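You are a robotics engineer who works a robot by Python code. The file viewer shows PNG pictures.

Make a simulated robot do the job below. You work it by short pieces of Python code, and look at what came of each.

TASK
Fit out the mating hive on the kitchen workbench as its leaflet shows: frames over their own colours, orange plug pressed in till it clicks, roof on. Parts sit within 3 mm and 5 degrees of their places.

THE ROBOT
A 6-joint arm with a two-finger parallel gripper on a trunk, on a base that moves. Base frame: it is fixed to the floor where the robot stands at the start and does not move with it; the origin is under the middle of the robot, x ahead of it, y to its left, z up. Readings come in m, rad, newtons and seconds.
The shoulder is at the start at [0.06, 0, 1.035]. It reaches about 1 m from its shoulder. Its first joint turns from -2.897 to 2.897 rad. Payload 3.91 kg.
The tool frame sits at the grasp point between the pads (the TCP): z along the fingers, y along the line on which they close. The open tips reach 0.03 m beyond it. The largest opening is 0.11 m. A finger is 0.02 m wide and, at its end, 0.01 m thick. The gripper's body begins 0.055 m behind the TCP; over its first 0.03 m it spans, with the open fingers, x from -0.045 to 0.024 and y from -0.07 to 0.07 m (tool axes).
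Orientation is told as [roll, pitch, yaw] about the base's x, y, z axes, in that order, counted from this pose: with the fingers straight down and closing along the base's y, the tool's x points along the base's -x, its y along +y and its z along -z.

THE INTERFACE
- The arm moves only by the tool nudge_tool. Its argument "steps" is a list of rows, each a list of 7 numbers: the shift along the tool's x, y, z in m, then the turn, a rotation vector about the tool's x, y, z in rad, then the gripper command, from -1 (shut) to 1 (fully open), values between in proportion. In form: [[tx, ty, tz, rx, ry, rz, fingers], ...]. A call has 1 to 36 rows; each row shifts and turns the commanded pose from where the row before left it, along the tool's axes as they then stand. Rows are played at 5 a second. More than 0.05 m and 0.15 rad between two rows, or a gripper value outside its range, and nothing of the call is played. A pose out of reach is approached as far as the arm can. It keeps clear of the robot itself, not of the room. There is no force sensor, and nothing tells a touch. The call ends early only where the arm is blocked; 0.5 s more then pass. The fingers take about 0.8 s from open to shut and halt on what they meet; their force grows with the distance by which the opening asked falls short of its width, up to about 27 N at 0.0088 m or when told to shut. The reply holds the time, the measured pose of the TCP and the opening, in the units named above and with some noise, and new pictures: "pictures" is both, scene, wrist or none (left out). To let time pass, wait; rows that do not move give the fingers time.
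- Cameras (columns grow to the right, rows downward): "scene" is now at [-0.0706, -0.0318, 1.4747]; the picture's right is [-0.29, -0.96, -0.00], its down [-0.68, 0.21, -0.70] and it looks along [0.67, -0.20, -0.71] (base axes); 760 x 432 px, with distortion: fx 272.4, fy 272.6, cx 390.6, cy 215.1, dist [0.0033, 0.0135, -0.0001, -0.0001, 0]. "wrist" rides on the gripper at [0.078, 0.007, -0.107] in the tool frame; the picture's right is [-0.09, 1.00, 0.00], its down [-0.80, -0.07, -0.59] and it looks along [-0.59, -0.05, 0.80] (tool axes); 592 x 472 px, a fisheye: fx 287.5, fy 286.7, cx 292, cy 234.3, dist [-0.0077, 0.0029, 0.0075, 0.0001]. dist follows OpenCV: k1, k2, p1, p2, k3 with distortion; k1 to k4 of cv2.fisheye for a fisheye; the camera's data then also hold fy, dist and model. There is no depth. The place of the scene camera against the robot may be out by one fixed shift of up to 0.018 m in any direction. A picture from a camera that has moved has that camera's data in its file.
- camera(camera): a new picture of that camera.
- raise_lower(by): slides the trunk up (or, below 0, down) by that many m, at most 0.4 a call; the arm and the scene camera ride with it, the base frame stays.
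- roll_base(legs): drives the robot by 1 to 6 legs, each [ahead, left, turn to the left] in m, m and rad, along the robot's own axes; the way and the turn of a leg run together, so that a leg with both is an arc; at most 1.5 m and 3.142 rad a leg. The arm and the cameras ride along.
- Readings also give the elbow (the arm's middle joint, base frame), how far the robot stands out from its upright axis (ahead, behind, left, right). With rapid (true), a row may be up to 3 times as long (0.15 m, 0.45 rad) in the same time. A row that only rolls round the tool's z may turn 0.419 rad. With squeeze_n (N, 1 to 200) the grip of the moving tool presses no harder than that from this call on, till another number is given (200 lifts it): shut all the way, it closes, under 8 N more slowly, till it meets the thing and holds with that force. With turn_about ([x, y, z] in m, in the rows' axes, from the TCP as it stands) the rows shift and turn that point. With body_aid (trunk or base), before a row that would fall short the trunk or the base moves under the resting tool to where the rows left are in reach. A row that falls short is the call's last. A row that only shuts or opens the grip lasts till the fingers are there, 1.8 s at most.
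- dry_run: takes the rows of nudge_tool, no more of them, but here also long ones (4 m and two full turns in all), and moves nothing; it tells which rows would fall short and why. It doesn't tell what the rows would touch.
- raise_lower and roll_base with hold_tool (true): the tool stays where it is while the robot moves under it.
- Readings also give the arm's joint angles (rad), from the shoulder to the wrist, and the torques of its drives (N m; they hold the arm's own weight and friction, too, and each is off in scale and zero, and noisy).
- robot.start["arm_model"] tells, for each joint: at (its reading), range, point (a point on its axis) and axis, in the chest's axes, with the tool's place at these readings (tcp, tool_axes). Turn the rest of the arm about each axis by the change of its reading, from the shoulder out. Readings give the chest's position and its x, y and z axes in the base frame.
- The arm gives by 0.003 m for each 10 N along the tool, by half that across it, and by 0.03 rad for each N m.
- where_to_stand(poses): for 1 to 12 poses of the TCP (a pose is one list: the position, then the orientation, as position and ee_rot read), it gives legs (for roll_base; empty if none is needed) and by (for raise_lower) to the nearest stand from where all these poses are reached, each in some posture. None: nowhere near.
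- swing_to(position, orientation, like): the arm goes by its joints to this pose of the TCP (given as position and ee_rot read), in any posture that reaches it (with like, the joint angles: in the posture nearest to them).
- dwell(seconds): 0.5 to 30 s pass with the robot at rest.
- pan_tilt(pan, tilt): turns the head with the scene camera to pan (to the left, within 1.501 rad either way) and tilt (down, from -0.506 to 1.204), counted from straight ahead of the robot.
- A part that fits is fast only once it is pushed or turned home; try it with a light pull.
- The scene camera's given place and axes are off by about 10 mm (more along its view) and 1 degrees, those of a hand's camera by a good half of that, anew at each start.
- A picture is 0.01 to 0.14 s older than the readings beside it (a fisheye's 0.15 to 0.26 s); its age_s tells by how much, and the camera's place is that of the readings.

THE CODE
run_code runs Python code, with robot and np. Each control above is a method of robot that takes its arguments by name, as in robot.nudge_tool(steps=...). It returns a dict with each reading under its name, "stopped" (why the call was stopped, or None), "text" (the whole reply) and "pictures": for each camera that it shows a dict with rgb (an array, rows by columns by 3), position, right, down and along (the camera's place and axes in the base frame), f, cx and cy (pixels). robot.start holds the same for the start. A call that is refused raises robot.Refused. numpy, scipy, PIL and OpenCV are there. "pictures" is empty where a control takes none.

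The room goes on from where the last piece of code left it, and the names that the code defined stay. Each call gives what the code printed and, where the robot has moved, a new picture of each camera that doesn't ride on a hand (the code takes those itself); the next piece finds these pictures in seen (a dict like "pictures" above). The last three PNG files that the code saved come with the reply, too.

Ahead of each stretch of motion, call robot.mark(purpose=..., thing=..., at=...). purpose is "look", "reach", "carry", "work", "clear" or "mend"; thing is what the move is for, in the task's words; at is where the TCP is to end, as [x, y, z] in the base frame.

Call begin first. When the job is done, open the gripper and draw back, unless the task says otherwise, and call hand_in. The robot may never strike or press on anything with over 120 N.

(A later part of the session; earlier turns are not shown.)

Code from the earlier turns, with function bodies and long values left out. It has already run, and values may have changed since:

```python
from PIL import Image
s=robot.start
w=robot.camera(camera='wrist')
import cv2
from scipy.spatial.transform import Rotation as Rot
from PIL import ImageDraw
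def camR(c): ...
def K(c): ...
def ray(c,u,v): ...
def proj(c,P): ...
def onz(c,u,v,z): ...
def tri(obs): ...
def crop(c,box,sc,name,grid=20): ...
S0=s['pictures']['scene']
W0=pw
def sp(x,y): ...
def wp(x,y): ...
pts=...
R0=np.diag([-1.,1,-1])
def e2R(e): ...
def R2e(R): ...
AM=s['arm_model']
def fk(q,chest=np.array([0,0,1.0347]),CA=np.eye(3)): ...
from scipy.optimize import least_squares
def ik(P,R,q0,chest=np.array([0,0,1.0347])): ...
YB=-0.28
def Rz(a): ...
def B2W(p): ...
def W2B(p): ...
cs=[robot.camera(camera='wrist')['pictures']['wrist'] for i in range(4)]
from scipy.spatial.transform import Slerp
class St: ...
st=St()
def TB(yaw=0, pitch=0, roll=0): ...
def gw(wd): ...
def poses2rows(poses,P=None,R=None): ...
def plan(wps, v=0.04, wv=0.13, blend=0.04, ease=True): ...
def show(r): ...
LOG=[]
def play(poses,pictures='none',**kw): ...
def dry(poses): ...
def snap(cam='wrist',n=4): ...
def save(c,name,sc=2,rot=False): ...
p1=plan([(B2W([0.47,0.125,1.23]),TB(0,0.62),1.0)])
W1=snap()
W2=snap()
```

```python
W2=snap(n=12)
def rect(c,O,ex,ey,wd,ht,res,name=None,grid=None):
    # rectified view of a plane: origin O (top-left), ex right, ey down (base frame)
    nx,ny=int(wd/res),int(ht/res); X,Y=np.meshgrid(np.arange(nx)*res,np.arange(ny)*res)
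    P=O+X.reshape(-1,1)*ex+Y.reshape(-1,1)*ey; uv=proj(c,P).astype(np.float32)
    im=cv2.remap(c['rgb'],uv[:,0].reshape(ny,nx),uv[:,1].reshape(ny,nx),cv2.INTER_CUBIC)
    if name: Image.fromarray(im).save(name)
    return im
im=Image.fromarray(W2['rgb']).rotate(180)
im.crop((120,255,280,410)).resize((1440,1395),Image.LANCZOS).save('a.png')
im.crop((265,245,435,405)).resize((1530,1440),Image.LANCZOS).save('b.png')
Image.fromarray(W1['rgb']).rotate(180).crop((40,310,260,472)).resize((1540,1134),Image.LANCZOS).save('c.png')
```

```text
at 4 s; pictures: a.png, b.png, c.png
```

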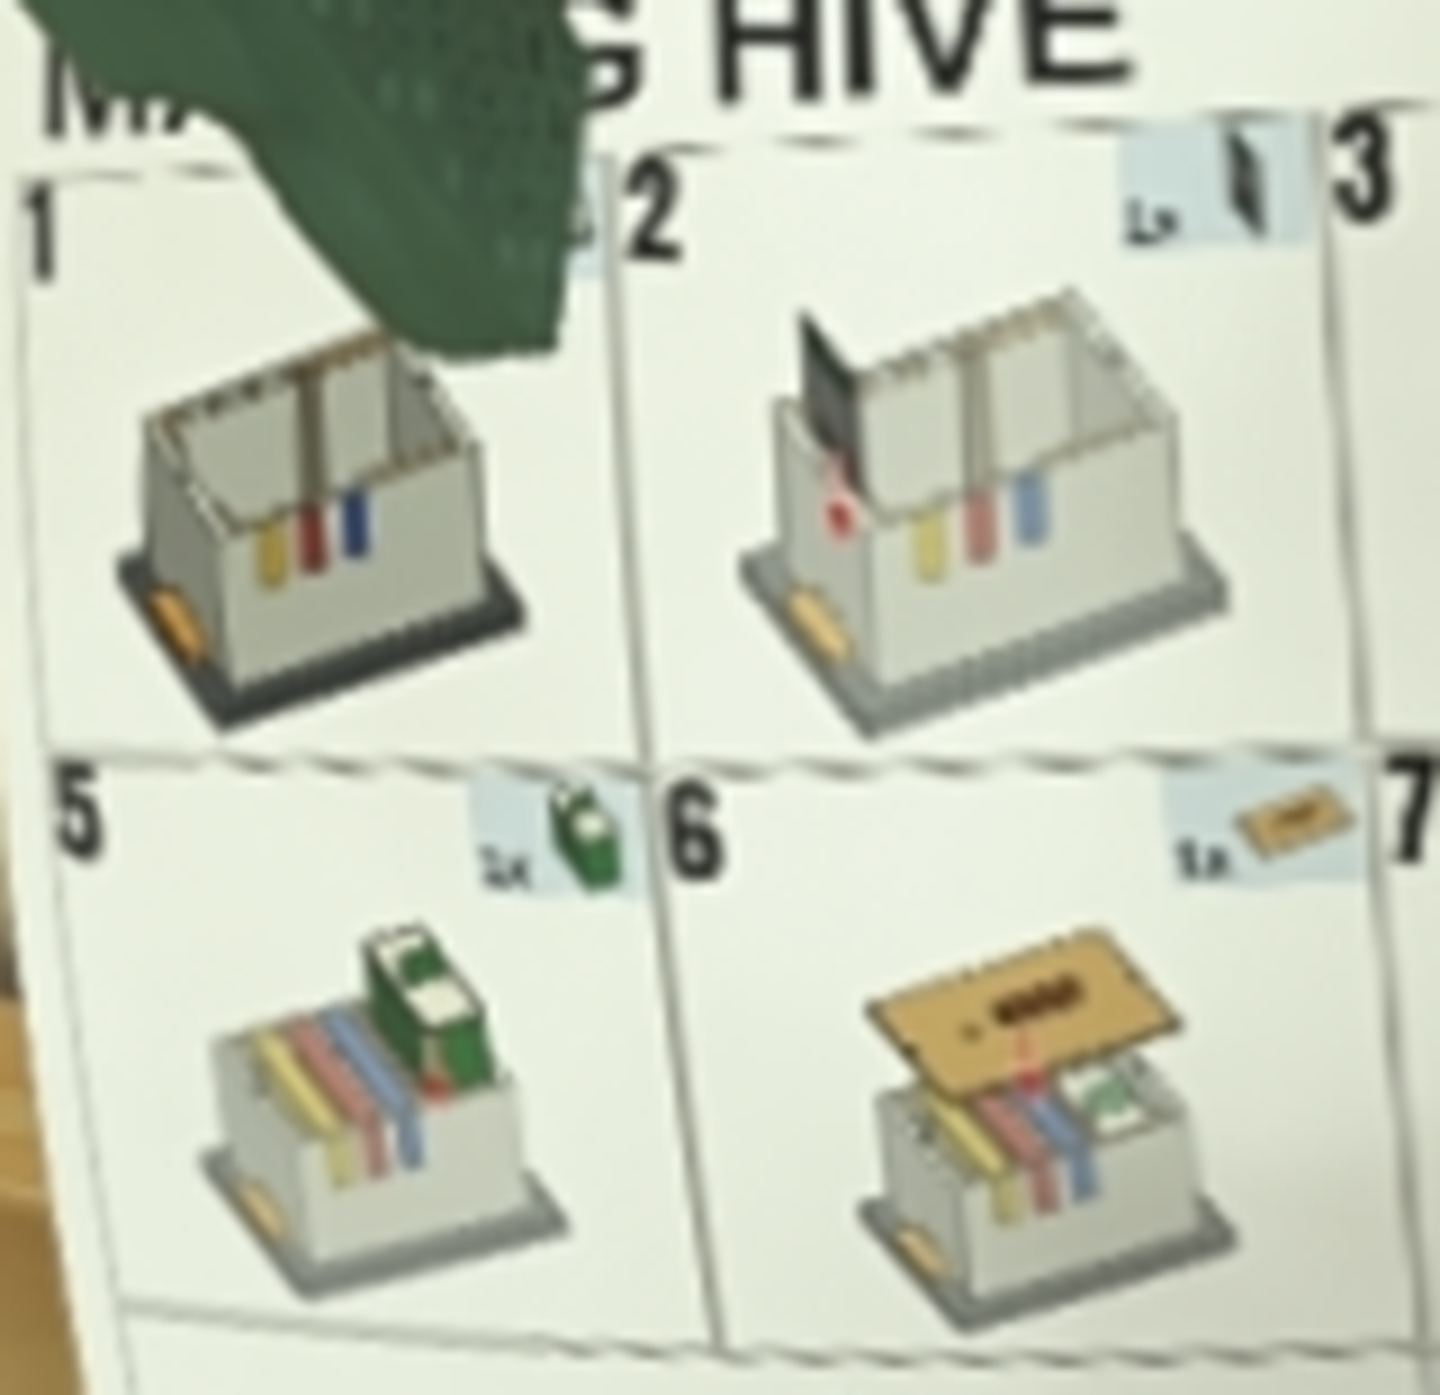

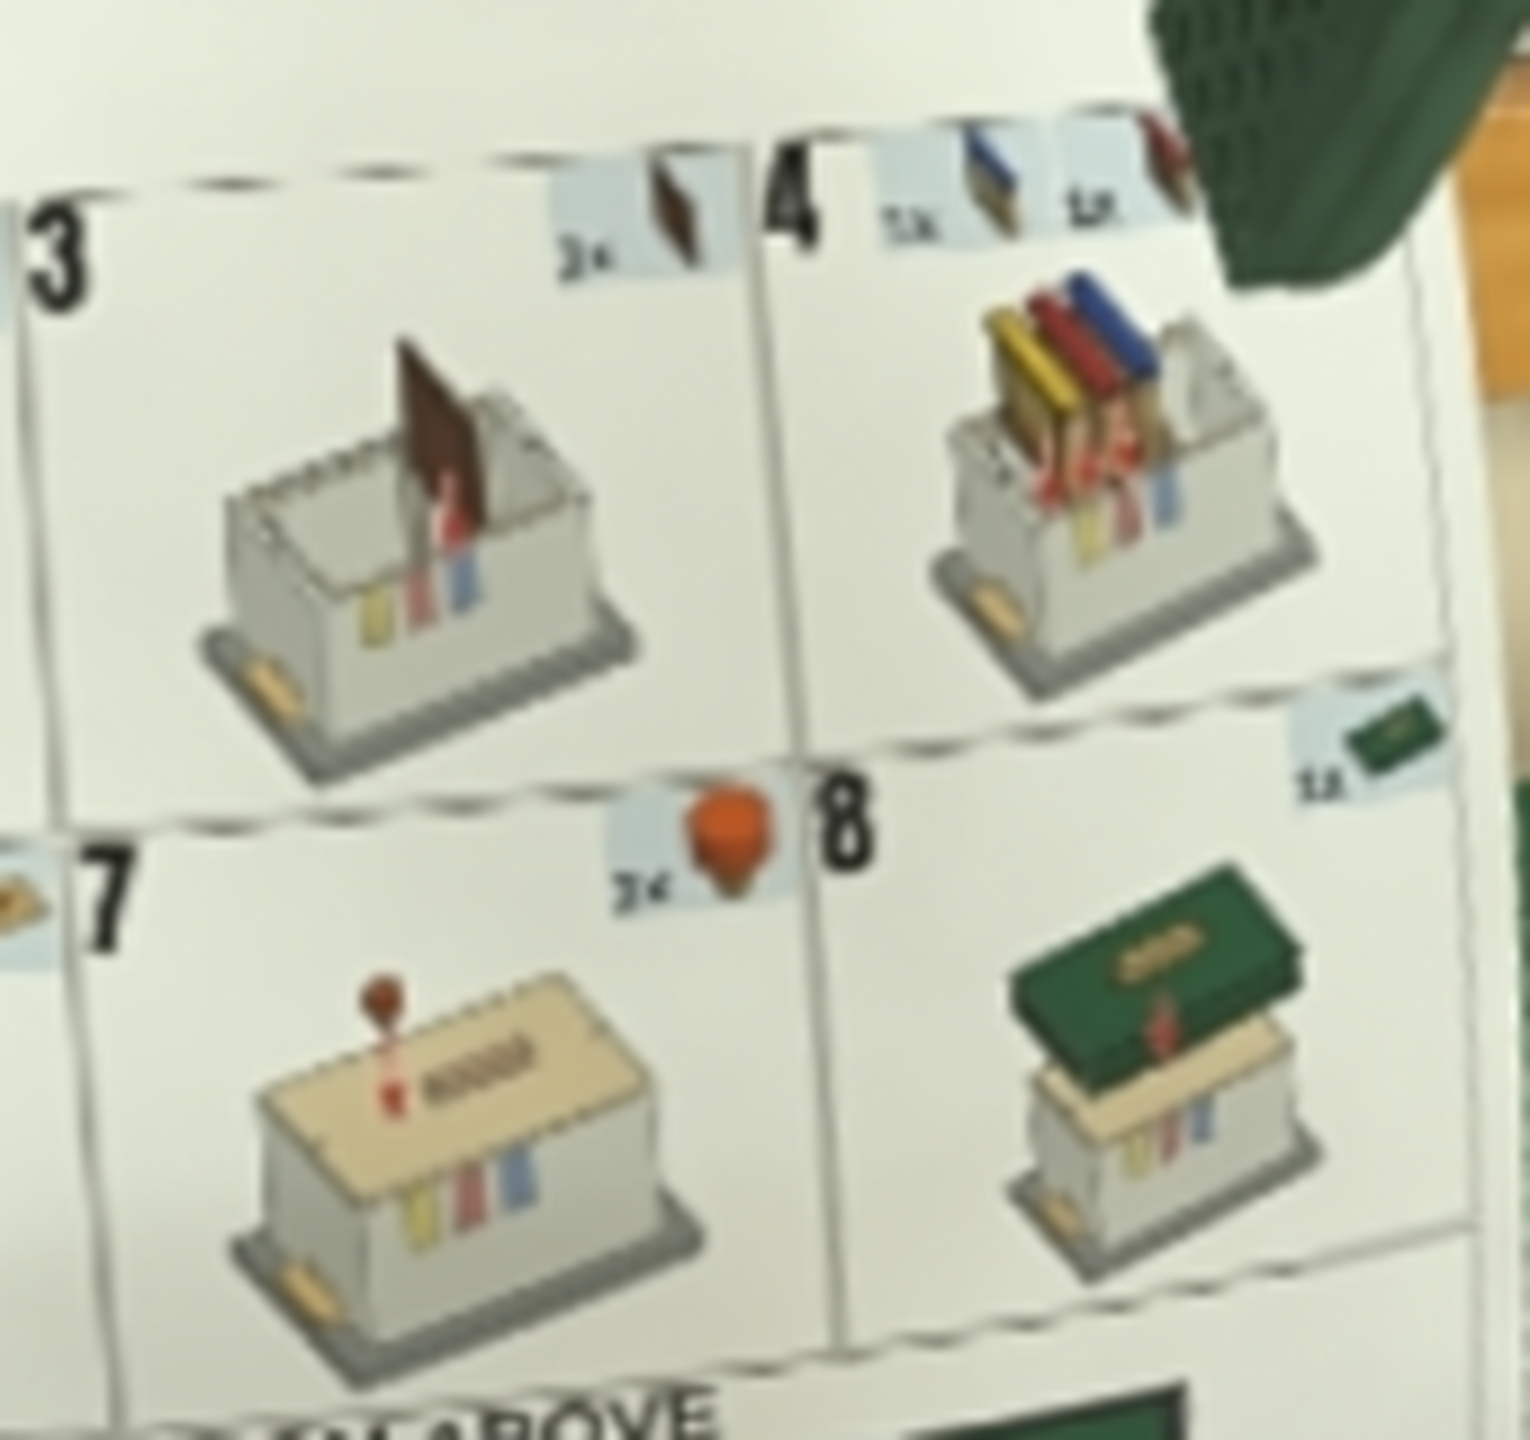

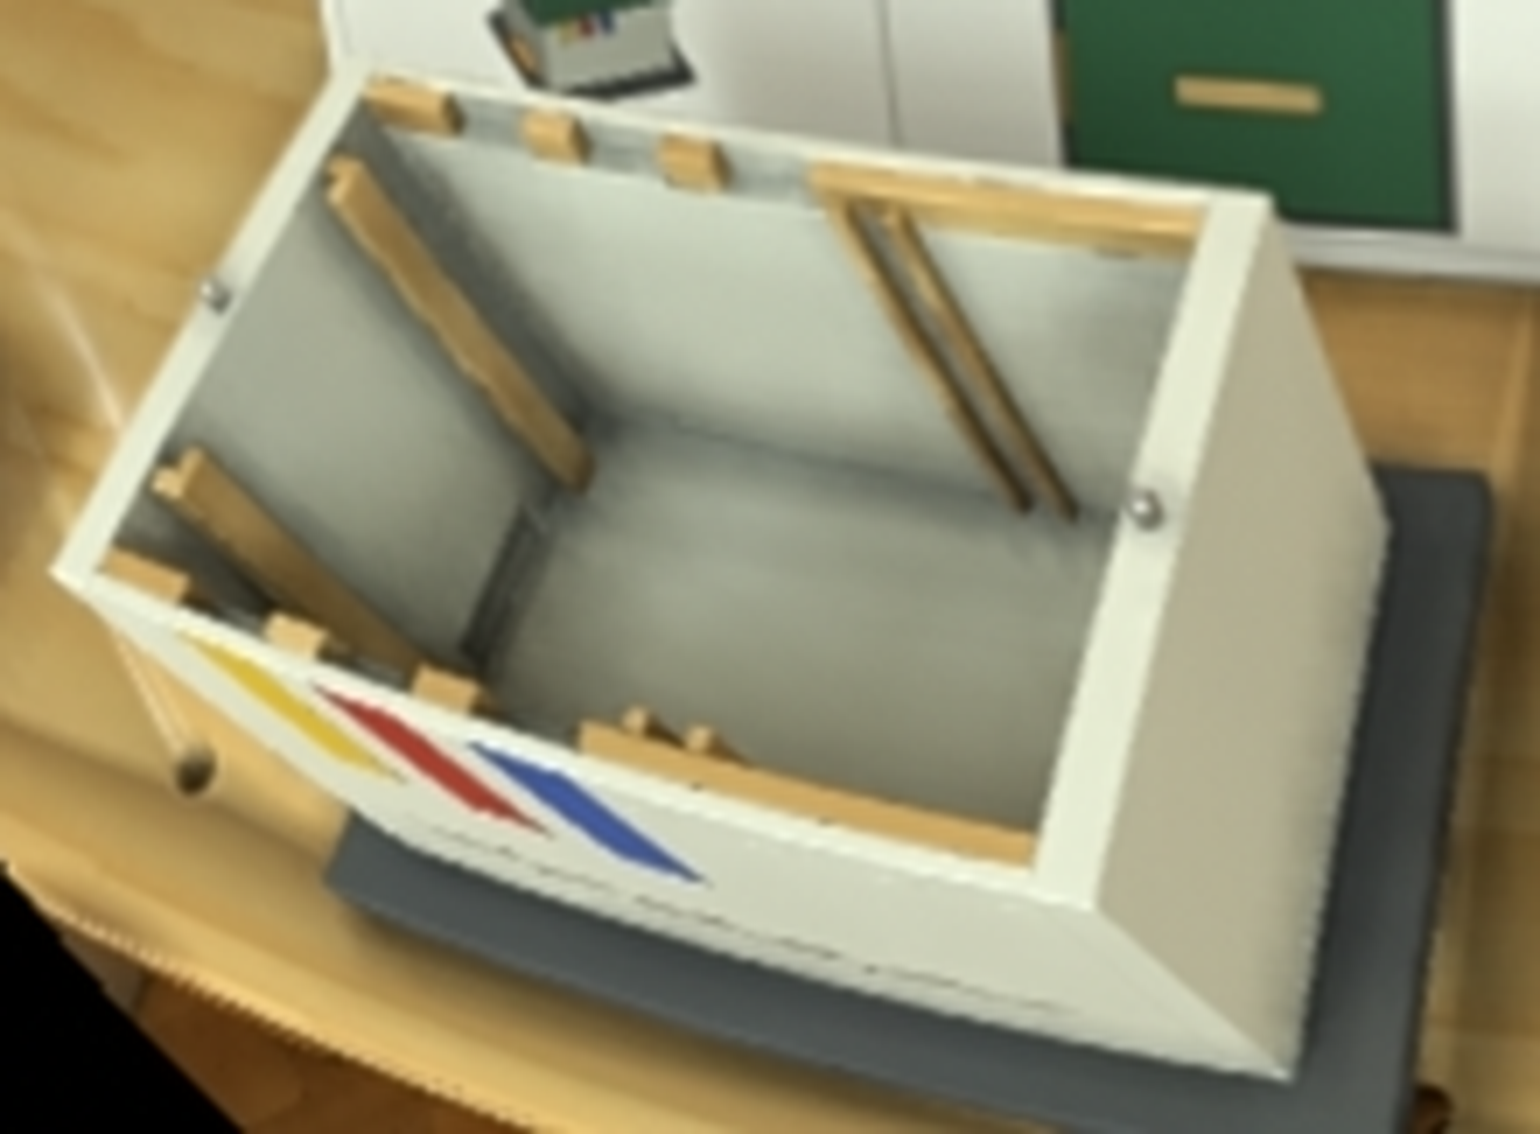

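```python
def flip(c):
    c=dict(c); c['rgb']=np.ascontiguousarray(c['rgb'][::-1,::-1]); c['right']=-c['right']; c['down']=-c['down']; c['cx']=591-c['cx']; c['cy']=471-c['cy']; c['flip']=True; return c
W0['meas']=(np.array(s['position']),e2R(s['ee_rot']))
V={'0':flip(W0),'1':flip(W1),'2':flip(W2)}
def wsnap(name,n=6,sc=2):
    c=flip(snap(n=n)); V[name]=c; save(c,'w.png',sc); return c
p=plan([(B2W([0.395,0.085,1.15]),TB(0,0),1.0)])
robot.mark(purpose='look',thing='hive grooves',at=list(map(float,p[-1][0])))
play(p); c=wsnap('3',sc=3)
for k,c in V.items():
    P,R=c['meas']; print(k,R.T@(c['position']-P),R.T@c['along'],R.T@c['right'])
```

```text
t 6.0 stop None B [0.3948 0.0879 1.1489] eul [ 0.002 -0.005  0.003] w 0.1101 errB mm [-0.2  2.9 -1.1] rot err [ 0.002 -0.005  0.003]
   q [-0.119, 0.094, 0.0, 1.656, 0.0, 1.388, 0.396] tau [0.58, -7.34, 1.17, -9.47, -1.01, 0.12, -0.05] chest [0.0001, 0.0003, 1.0347]
0 [ 0.0783  0.006  -0.1074] [-0.594  -0.053   0.8027] [ 0.0878 -0.9961 -0.0009]
1 [ 0.0773  0.0058 -0.1088] [-0.5916 -0.0569  0.8043] [ 0.0912 -0.9958 -0.0033]
2 [ 0.077   0.0055 -0.1074] [-0.5916 -0.0497  0.8047] [ 0.0855 -0.9963  0.0012]
3 [ 0.0786  0.006  -0.1078] [-0.5918 -0.0538  0.8044] [ 0.0904 -0.9959 -0.0001]
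at 6 s; pictures: scene, w.png
```

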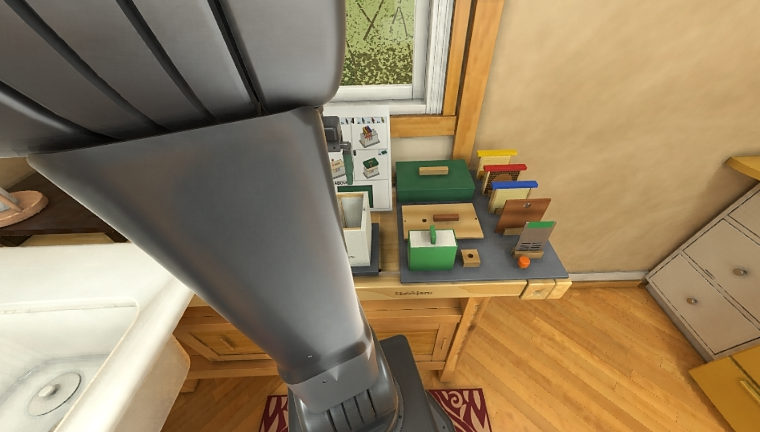

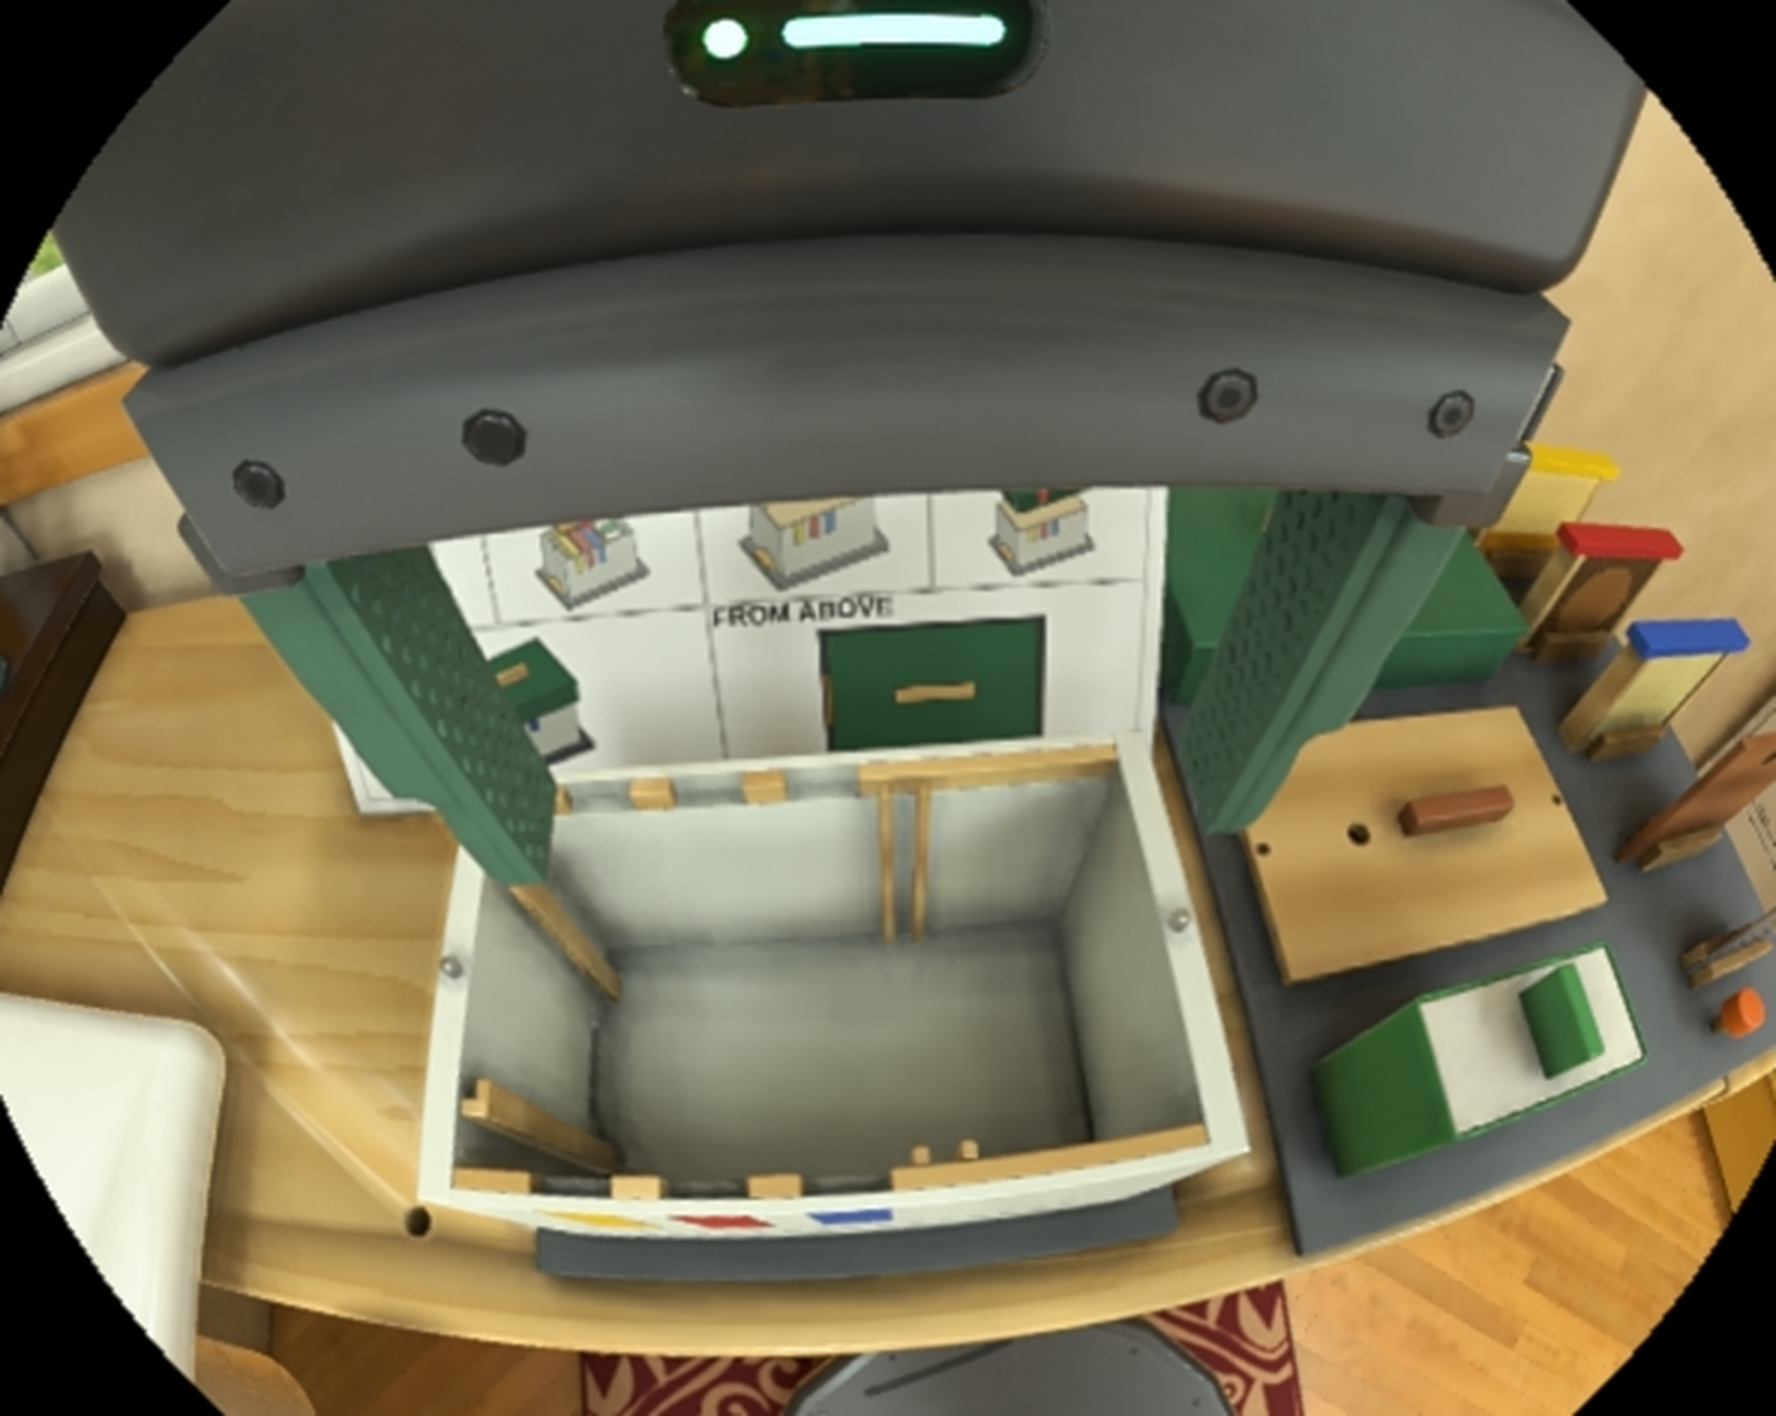

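```python
print('exc TL',W2B(tri([(S0,*sp(1224,529)),(W0,*wp(562,377))])[0]),'TR',W2B(tri([(S0,*sp(1345,526)),(W0,*wp(464,361))])[0]))
def cropv(k,box,sc,name,grid=10,marks=None):
    c=V[k] if isinstance(k,str) else k
    im=Image.fromarray(c['rgb']).crop(box); im=im.resize((im.width*sc,im.height*sc),Image.BICUBIC)
    d=ImageDraw.Draw(im)
    if marks is not None:
        for m in marks:
            m=np.atleast_2d(m); xy=[((x-box[0]+.5)*sc,(y-box[1]+.5)*sc) for x,y in m]
            if len(xy)==1:
                X,Y=xy[0]; d.line([(X-5,Y),(X+5,Y)],fill='magenta'); d.line([(X,Y-5),(X,Y+5)],fill='magenta')
            else: d.line(xy,fill='magenta')
    if name: im.save(name)
    print(name,'px = %d + X/%d - .5, %d + Y/%d - .5'%(box[0],sc,box[1],sc))
    return im
cropv('0',(190,160,390,380),7,'a.png'); cropv('1',(280,240,560,472),6,'b.png'); cropv('3',(120,230,430,440),5,'c.png')
```

```text
exc TL [ 0.3553 -0.3562  1.0304] TR [ 0.3551 -0.4234  1.0312]
a.png px = 190 + X/7 - .5, 160 + Y/7 - .5
b.png px = 280 + X/6 - .5, 240 + Y/6 - .5
c.png px = 120 + X/5 - .5, 230 + Y/5 - .5
at 6 s; pictures: a.png, b.png, c.png
```

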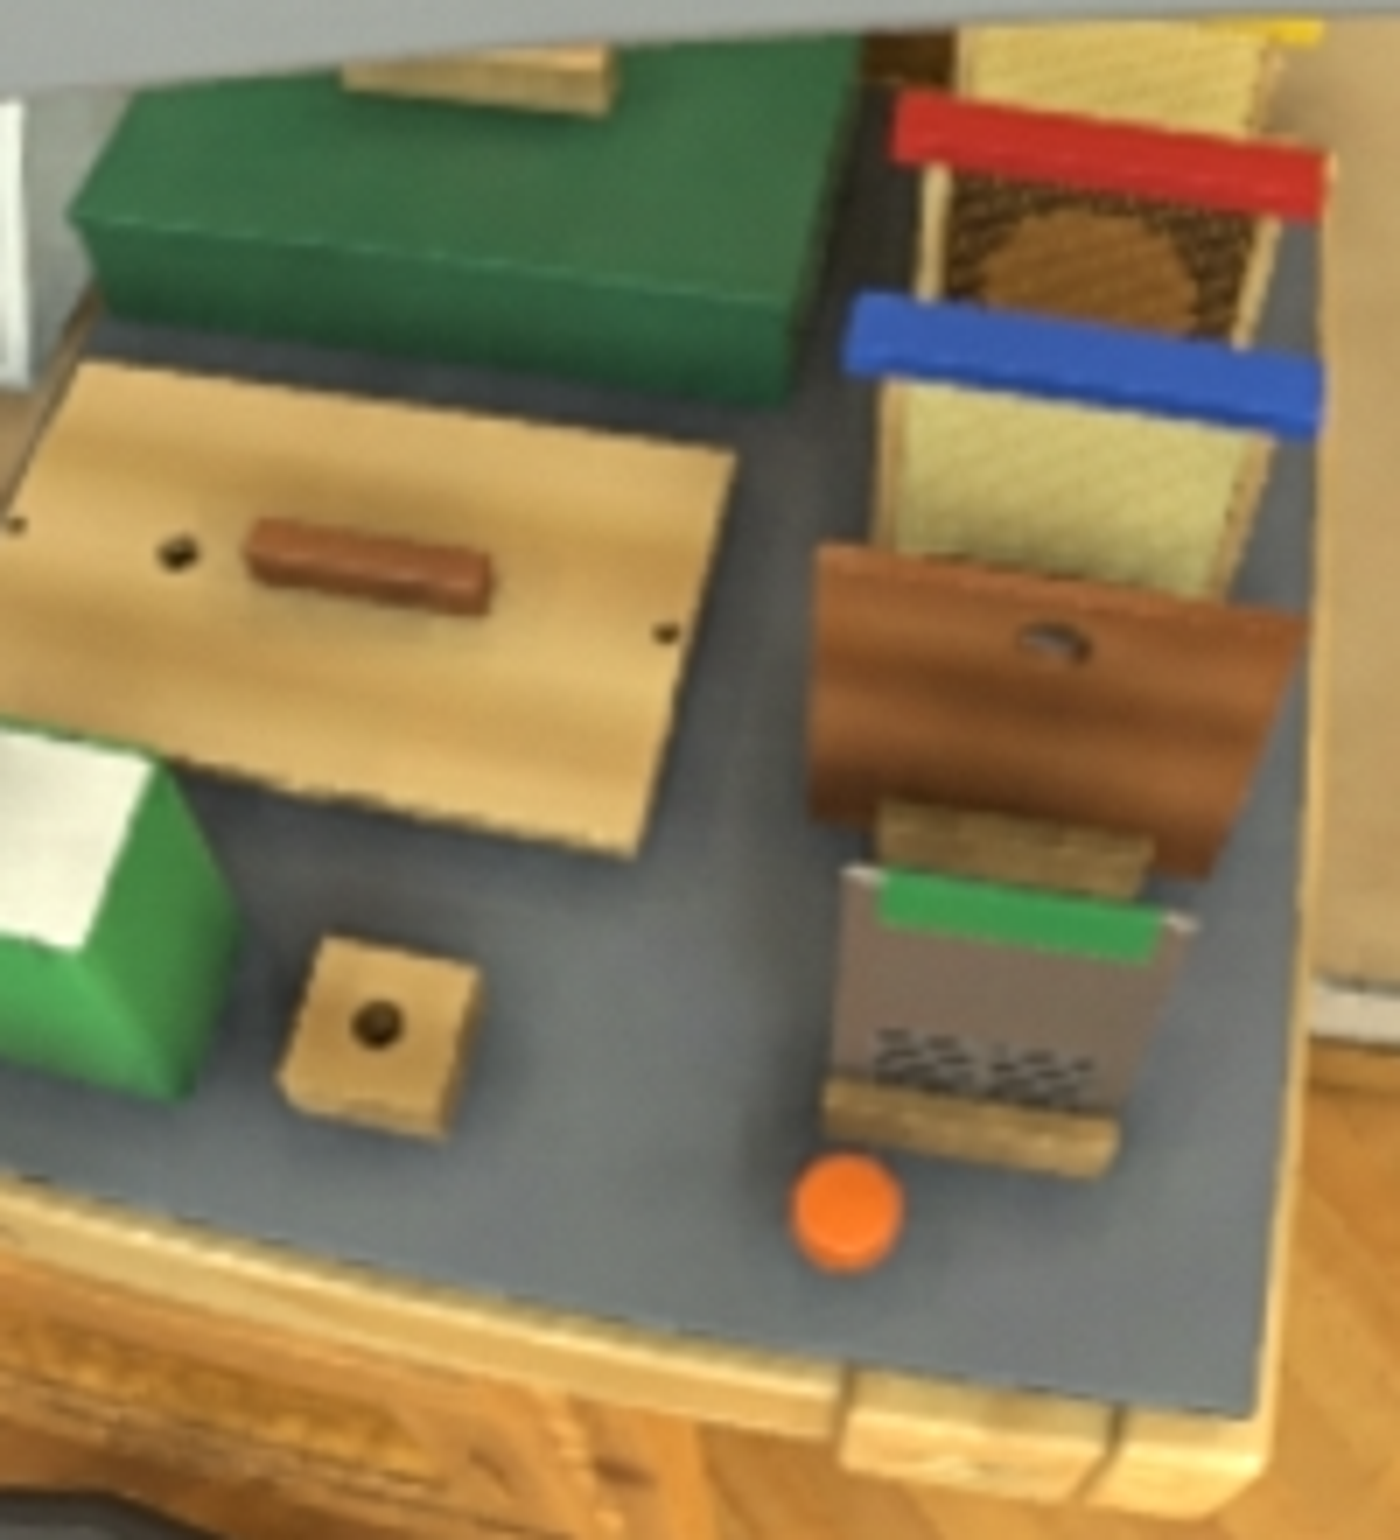

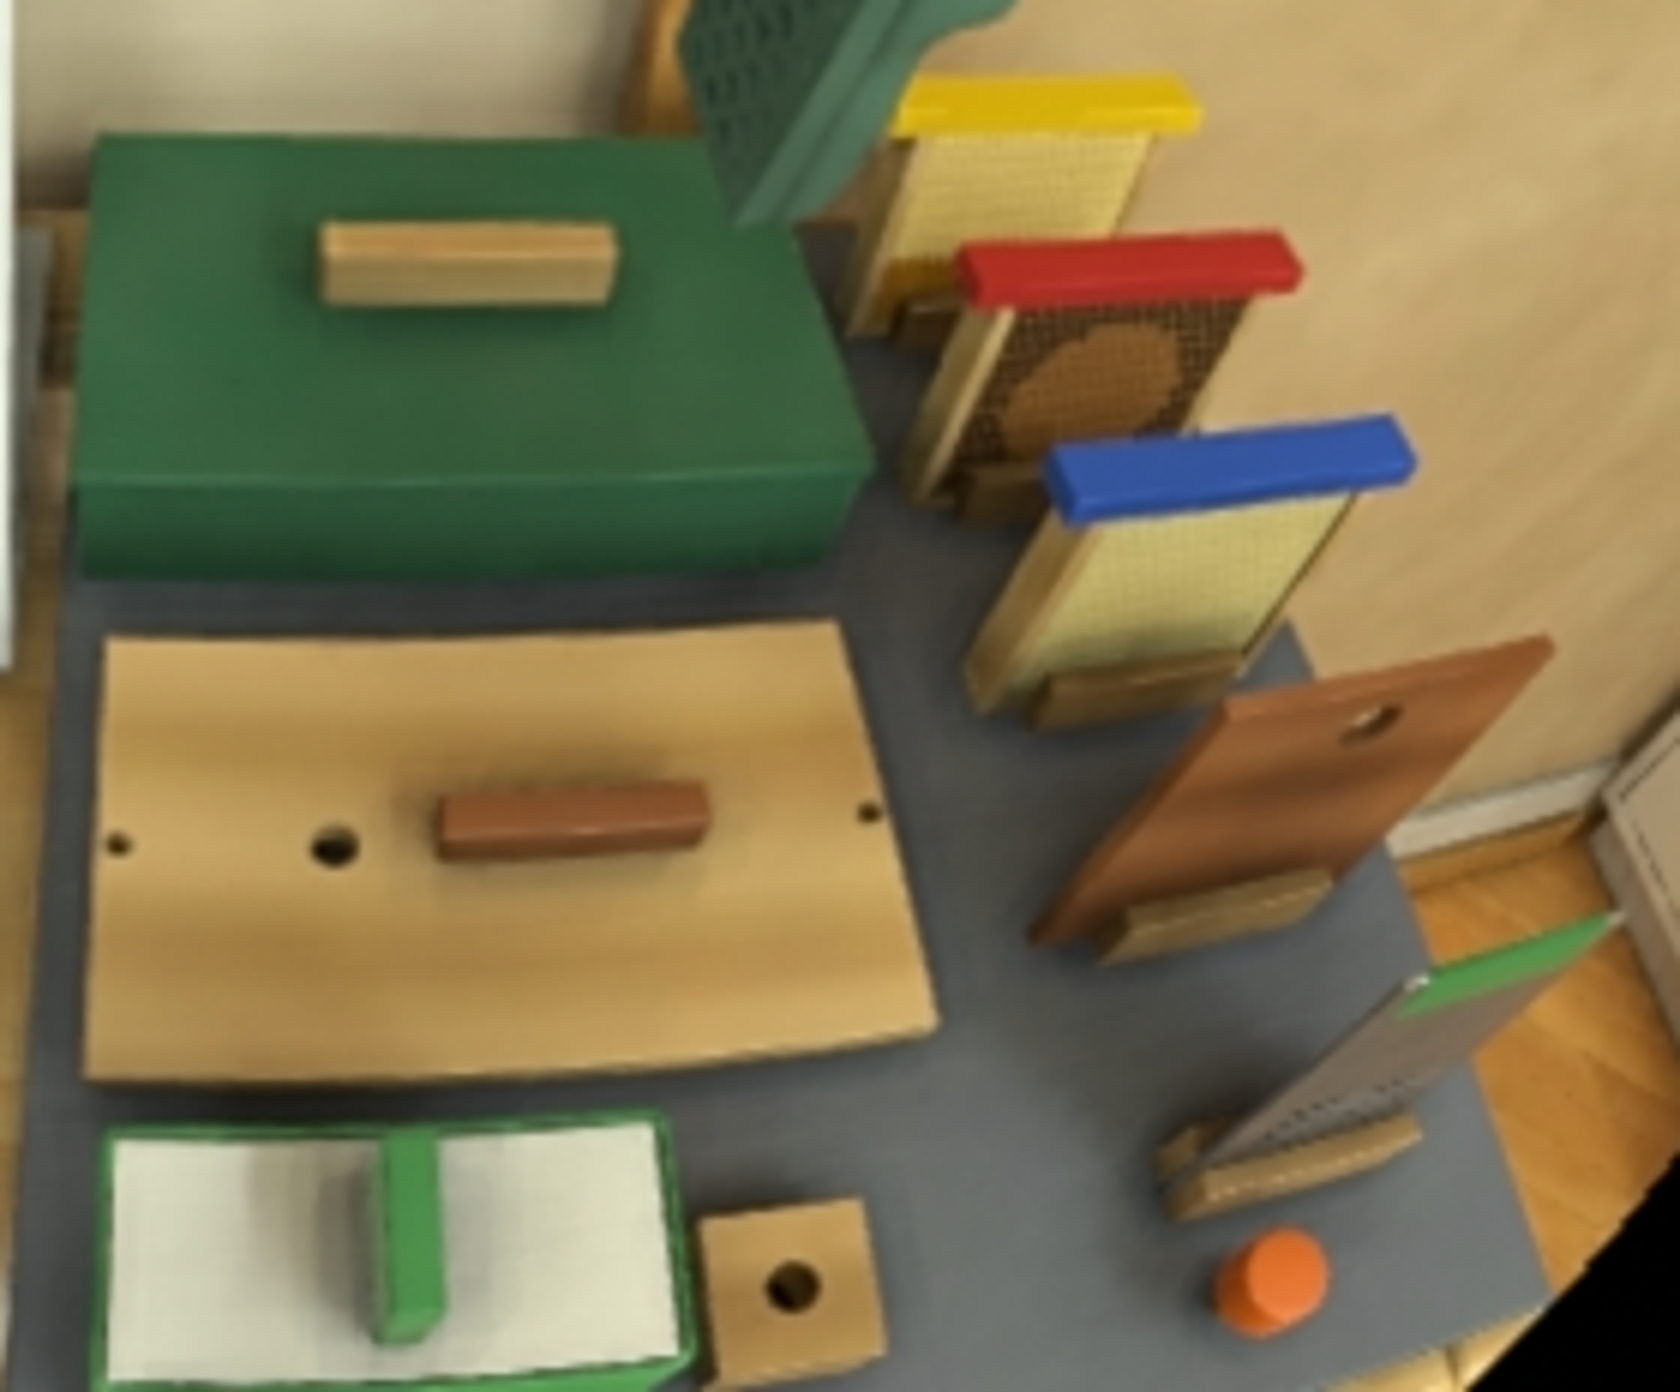

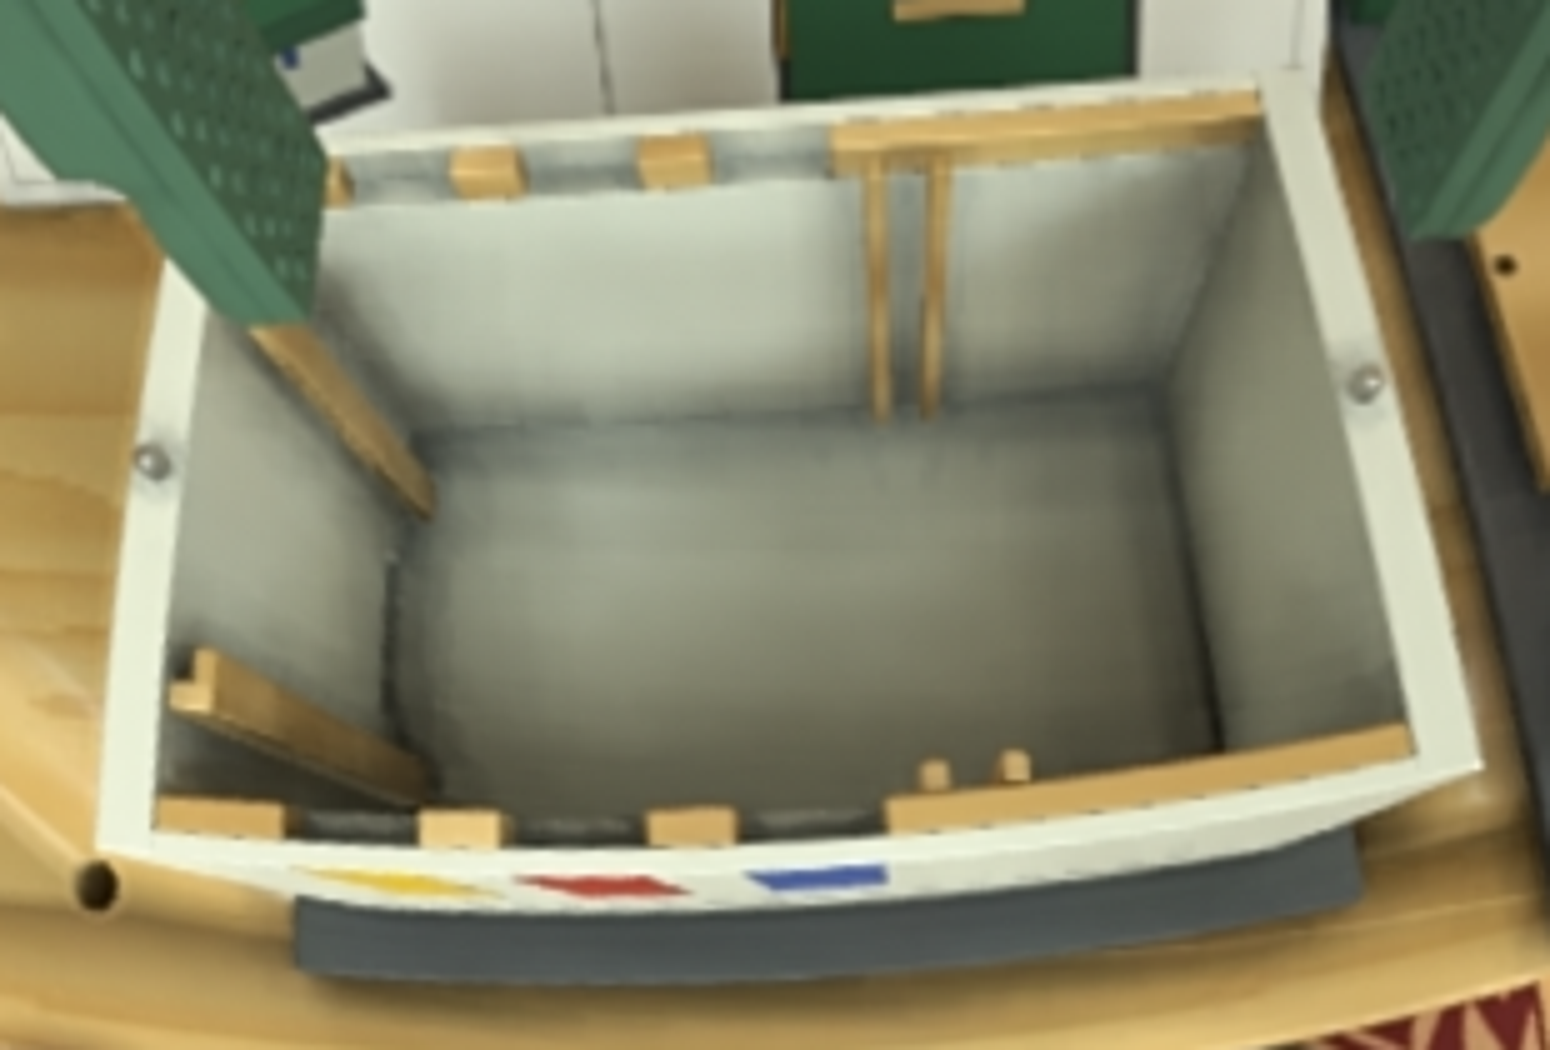

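```python
p=plan([(B2W([0.357,-0.30,1.135]),TB(-1.35,0),gw(0.045)),(B2W([0.355,-0.388,1.095]),TB(-np.pi/2,0),gw(0.032))])
dry(p)
robot.mark(purpose='reach',thing='excluder',at=list(map(float,B2W([0.355,-0.388,1.045]))))
play(p); c=wsnap('4',sc=3)
P,R=c['meas']; print(R.T@(c['position']-P),R.T@c['along'],R.T@c['right'])
```

```text
15 rows; max 0.037231997342492426 0.12236959052184344
every row is in reach
0 [0.3933 0.0676 1.1493] [-0.06  0.09  0.    1.66  0.    1.39  0.4 ] 0.0
4 [ 0.3795 -0.072   1.1439] [0.36 0.08 0.   1.69 0.   1.38 0.47] 0.0
8 [ 0.3657 -0.2116  1.1384] [0.75 0.2  0.   1.58 0.   1.36 0.57] 0.0
12 [ 0.3559 -0.3503  1.1121] [1.03 0.42 0.   1.38 0.   1.34 0.72] 0.0
14 [ 0.355 -0.388  1.095] [1.09 0.5  0.   1.32 0.   1.32 0.76] 0.0
t 10.2 stop None B [ 0.3562 -0.3891  1.0962] eul [-0.001 -0.004 -1.571] w 0.0323 errB mm [ 1.2 -1.1  1.2] rot err [-0.004   0.001  -0.0002]
   q [1.084, 0.492, 0.0, 1.326, -0.003, 1.319, 0.768] tau [0.5, -16.78, 1.26, -9.31, -0.93, 0.11, -0.08] chest [-0.0015, -0.001, 1.0353]
[ 0.0795  0.0051 -0.1068] [-0.5916 -0.052   0.8045] [ 0.0894 -0.996   0.0014]
at 10 s; pictures: scene, w.png
```

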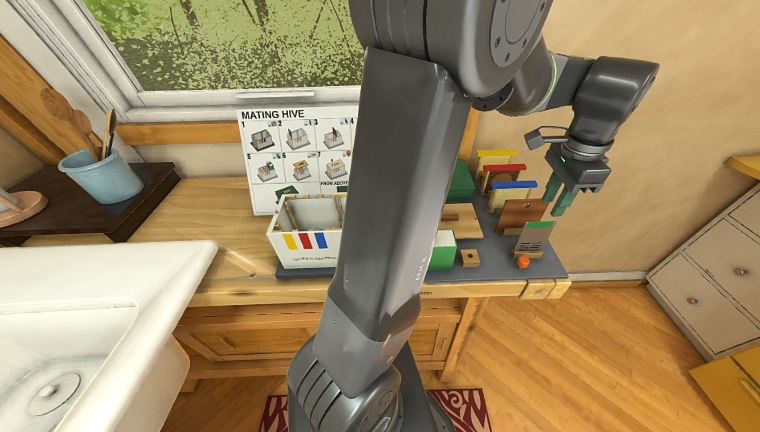

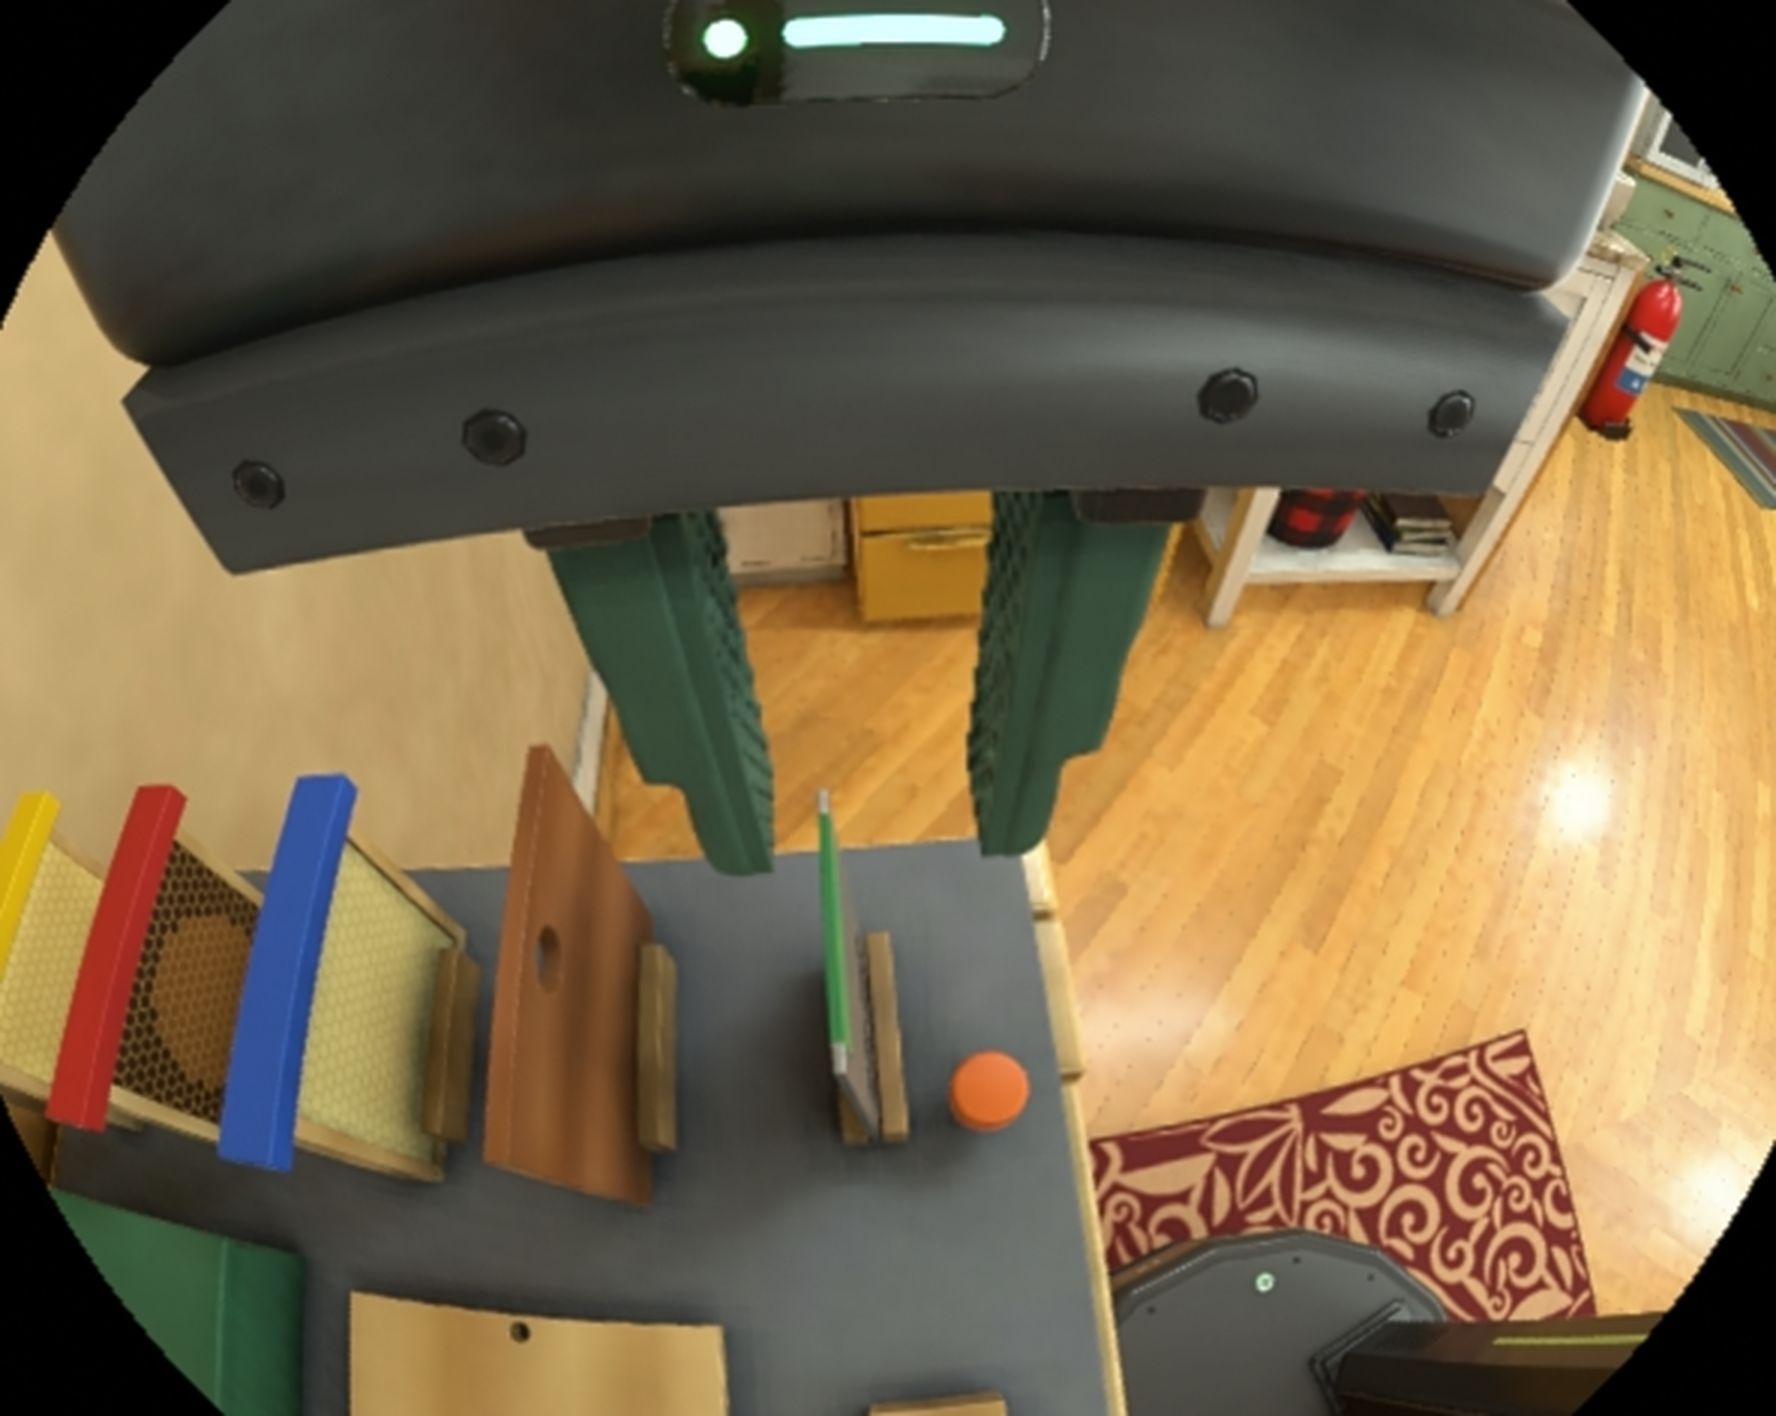

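```python
cropv('4',(60,235,360,472),5,'a.png'); cropv('3',(390,130,592,430),5,'b.png'); cropv('2',(400,270,592,472),7,'c.png')
```

```text
a.png px = 60 + X/5 - .5, 235 + Y/5 - .5
b.png px = 390 + X/5 - .5, 130 + Y/5 - .5
c.png px = 400 + X/7 - .5, 270 + Y/7 - .5
at 10 s; pictures: a.png, b.png, c.png
```

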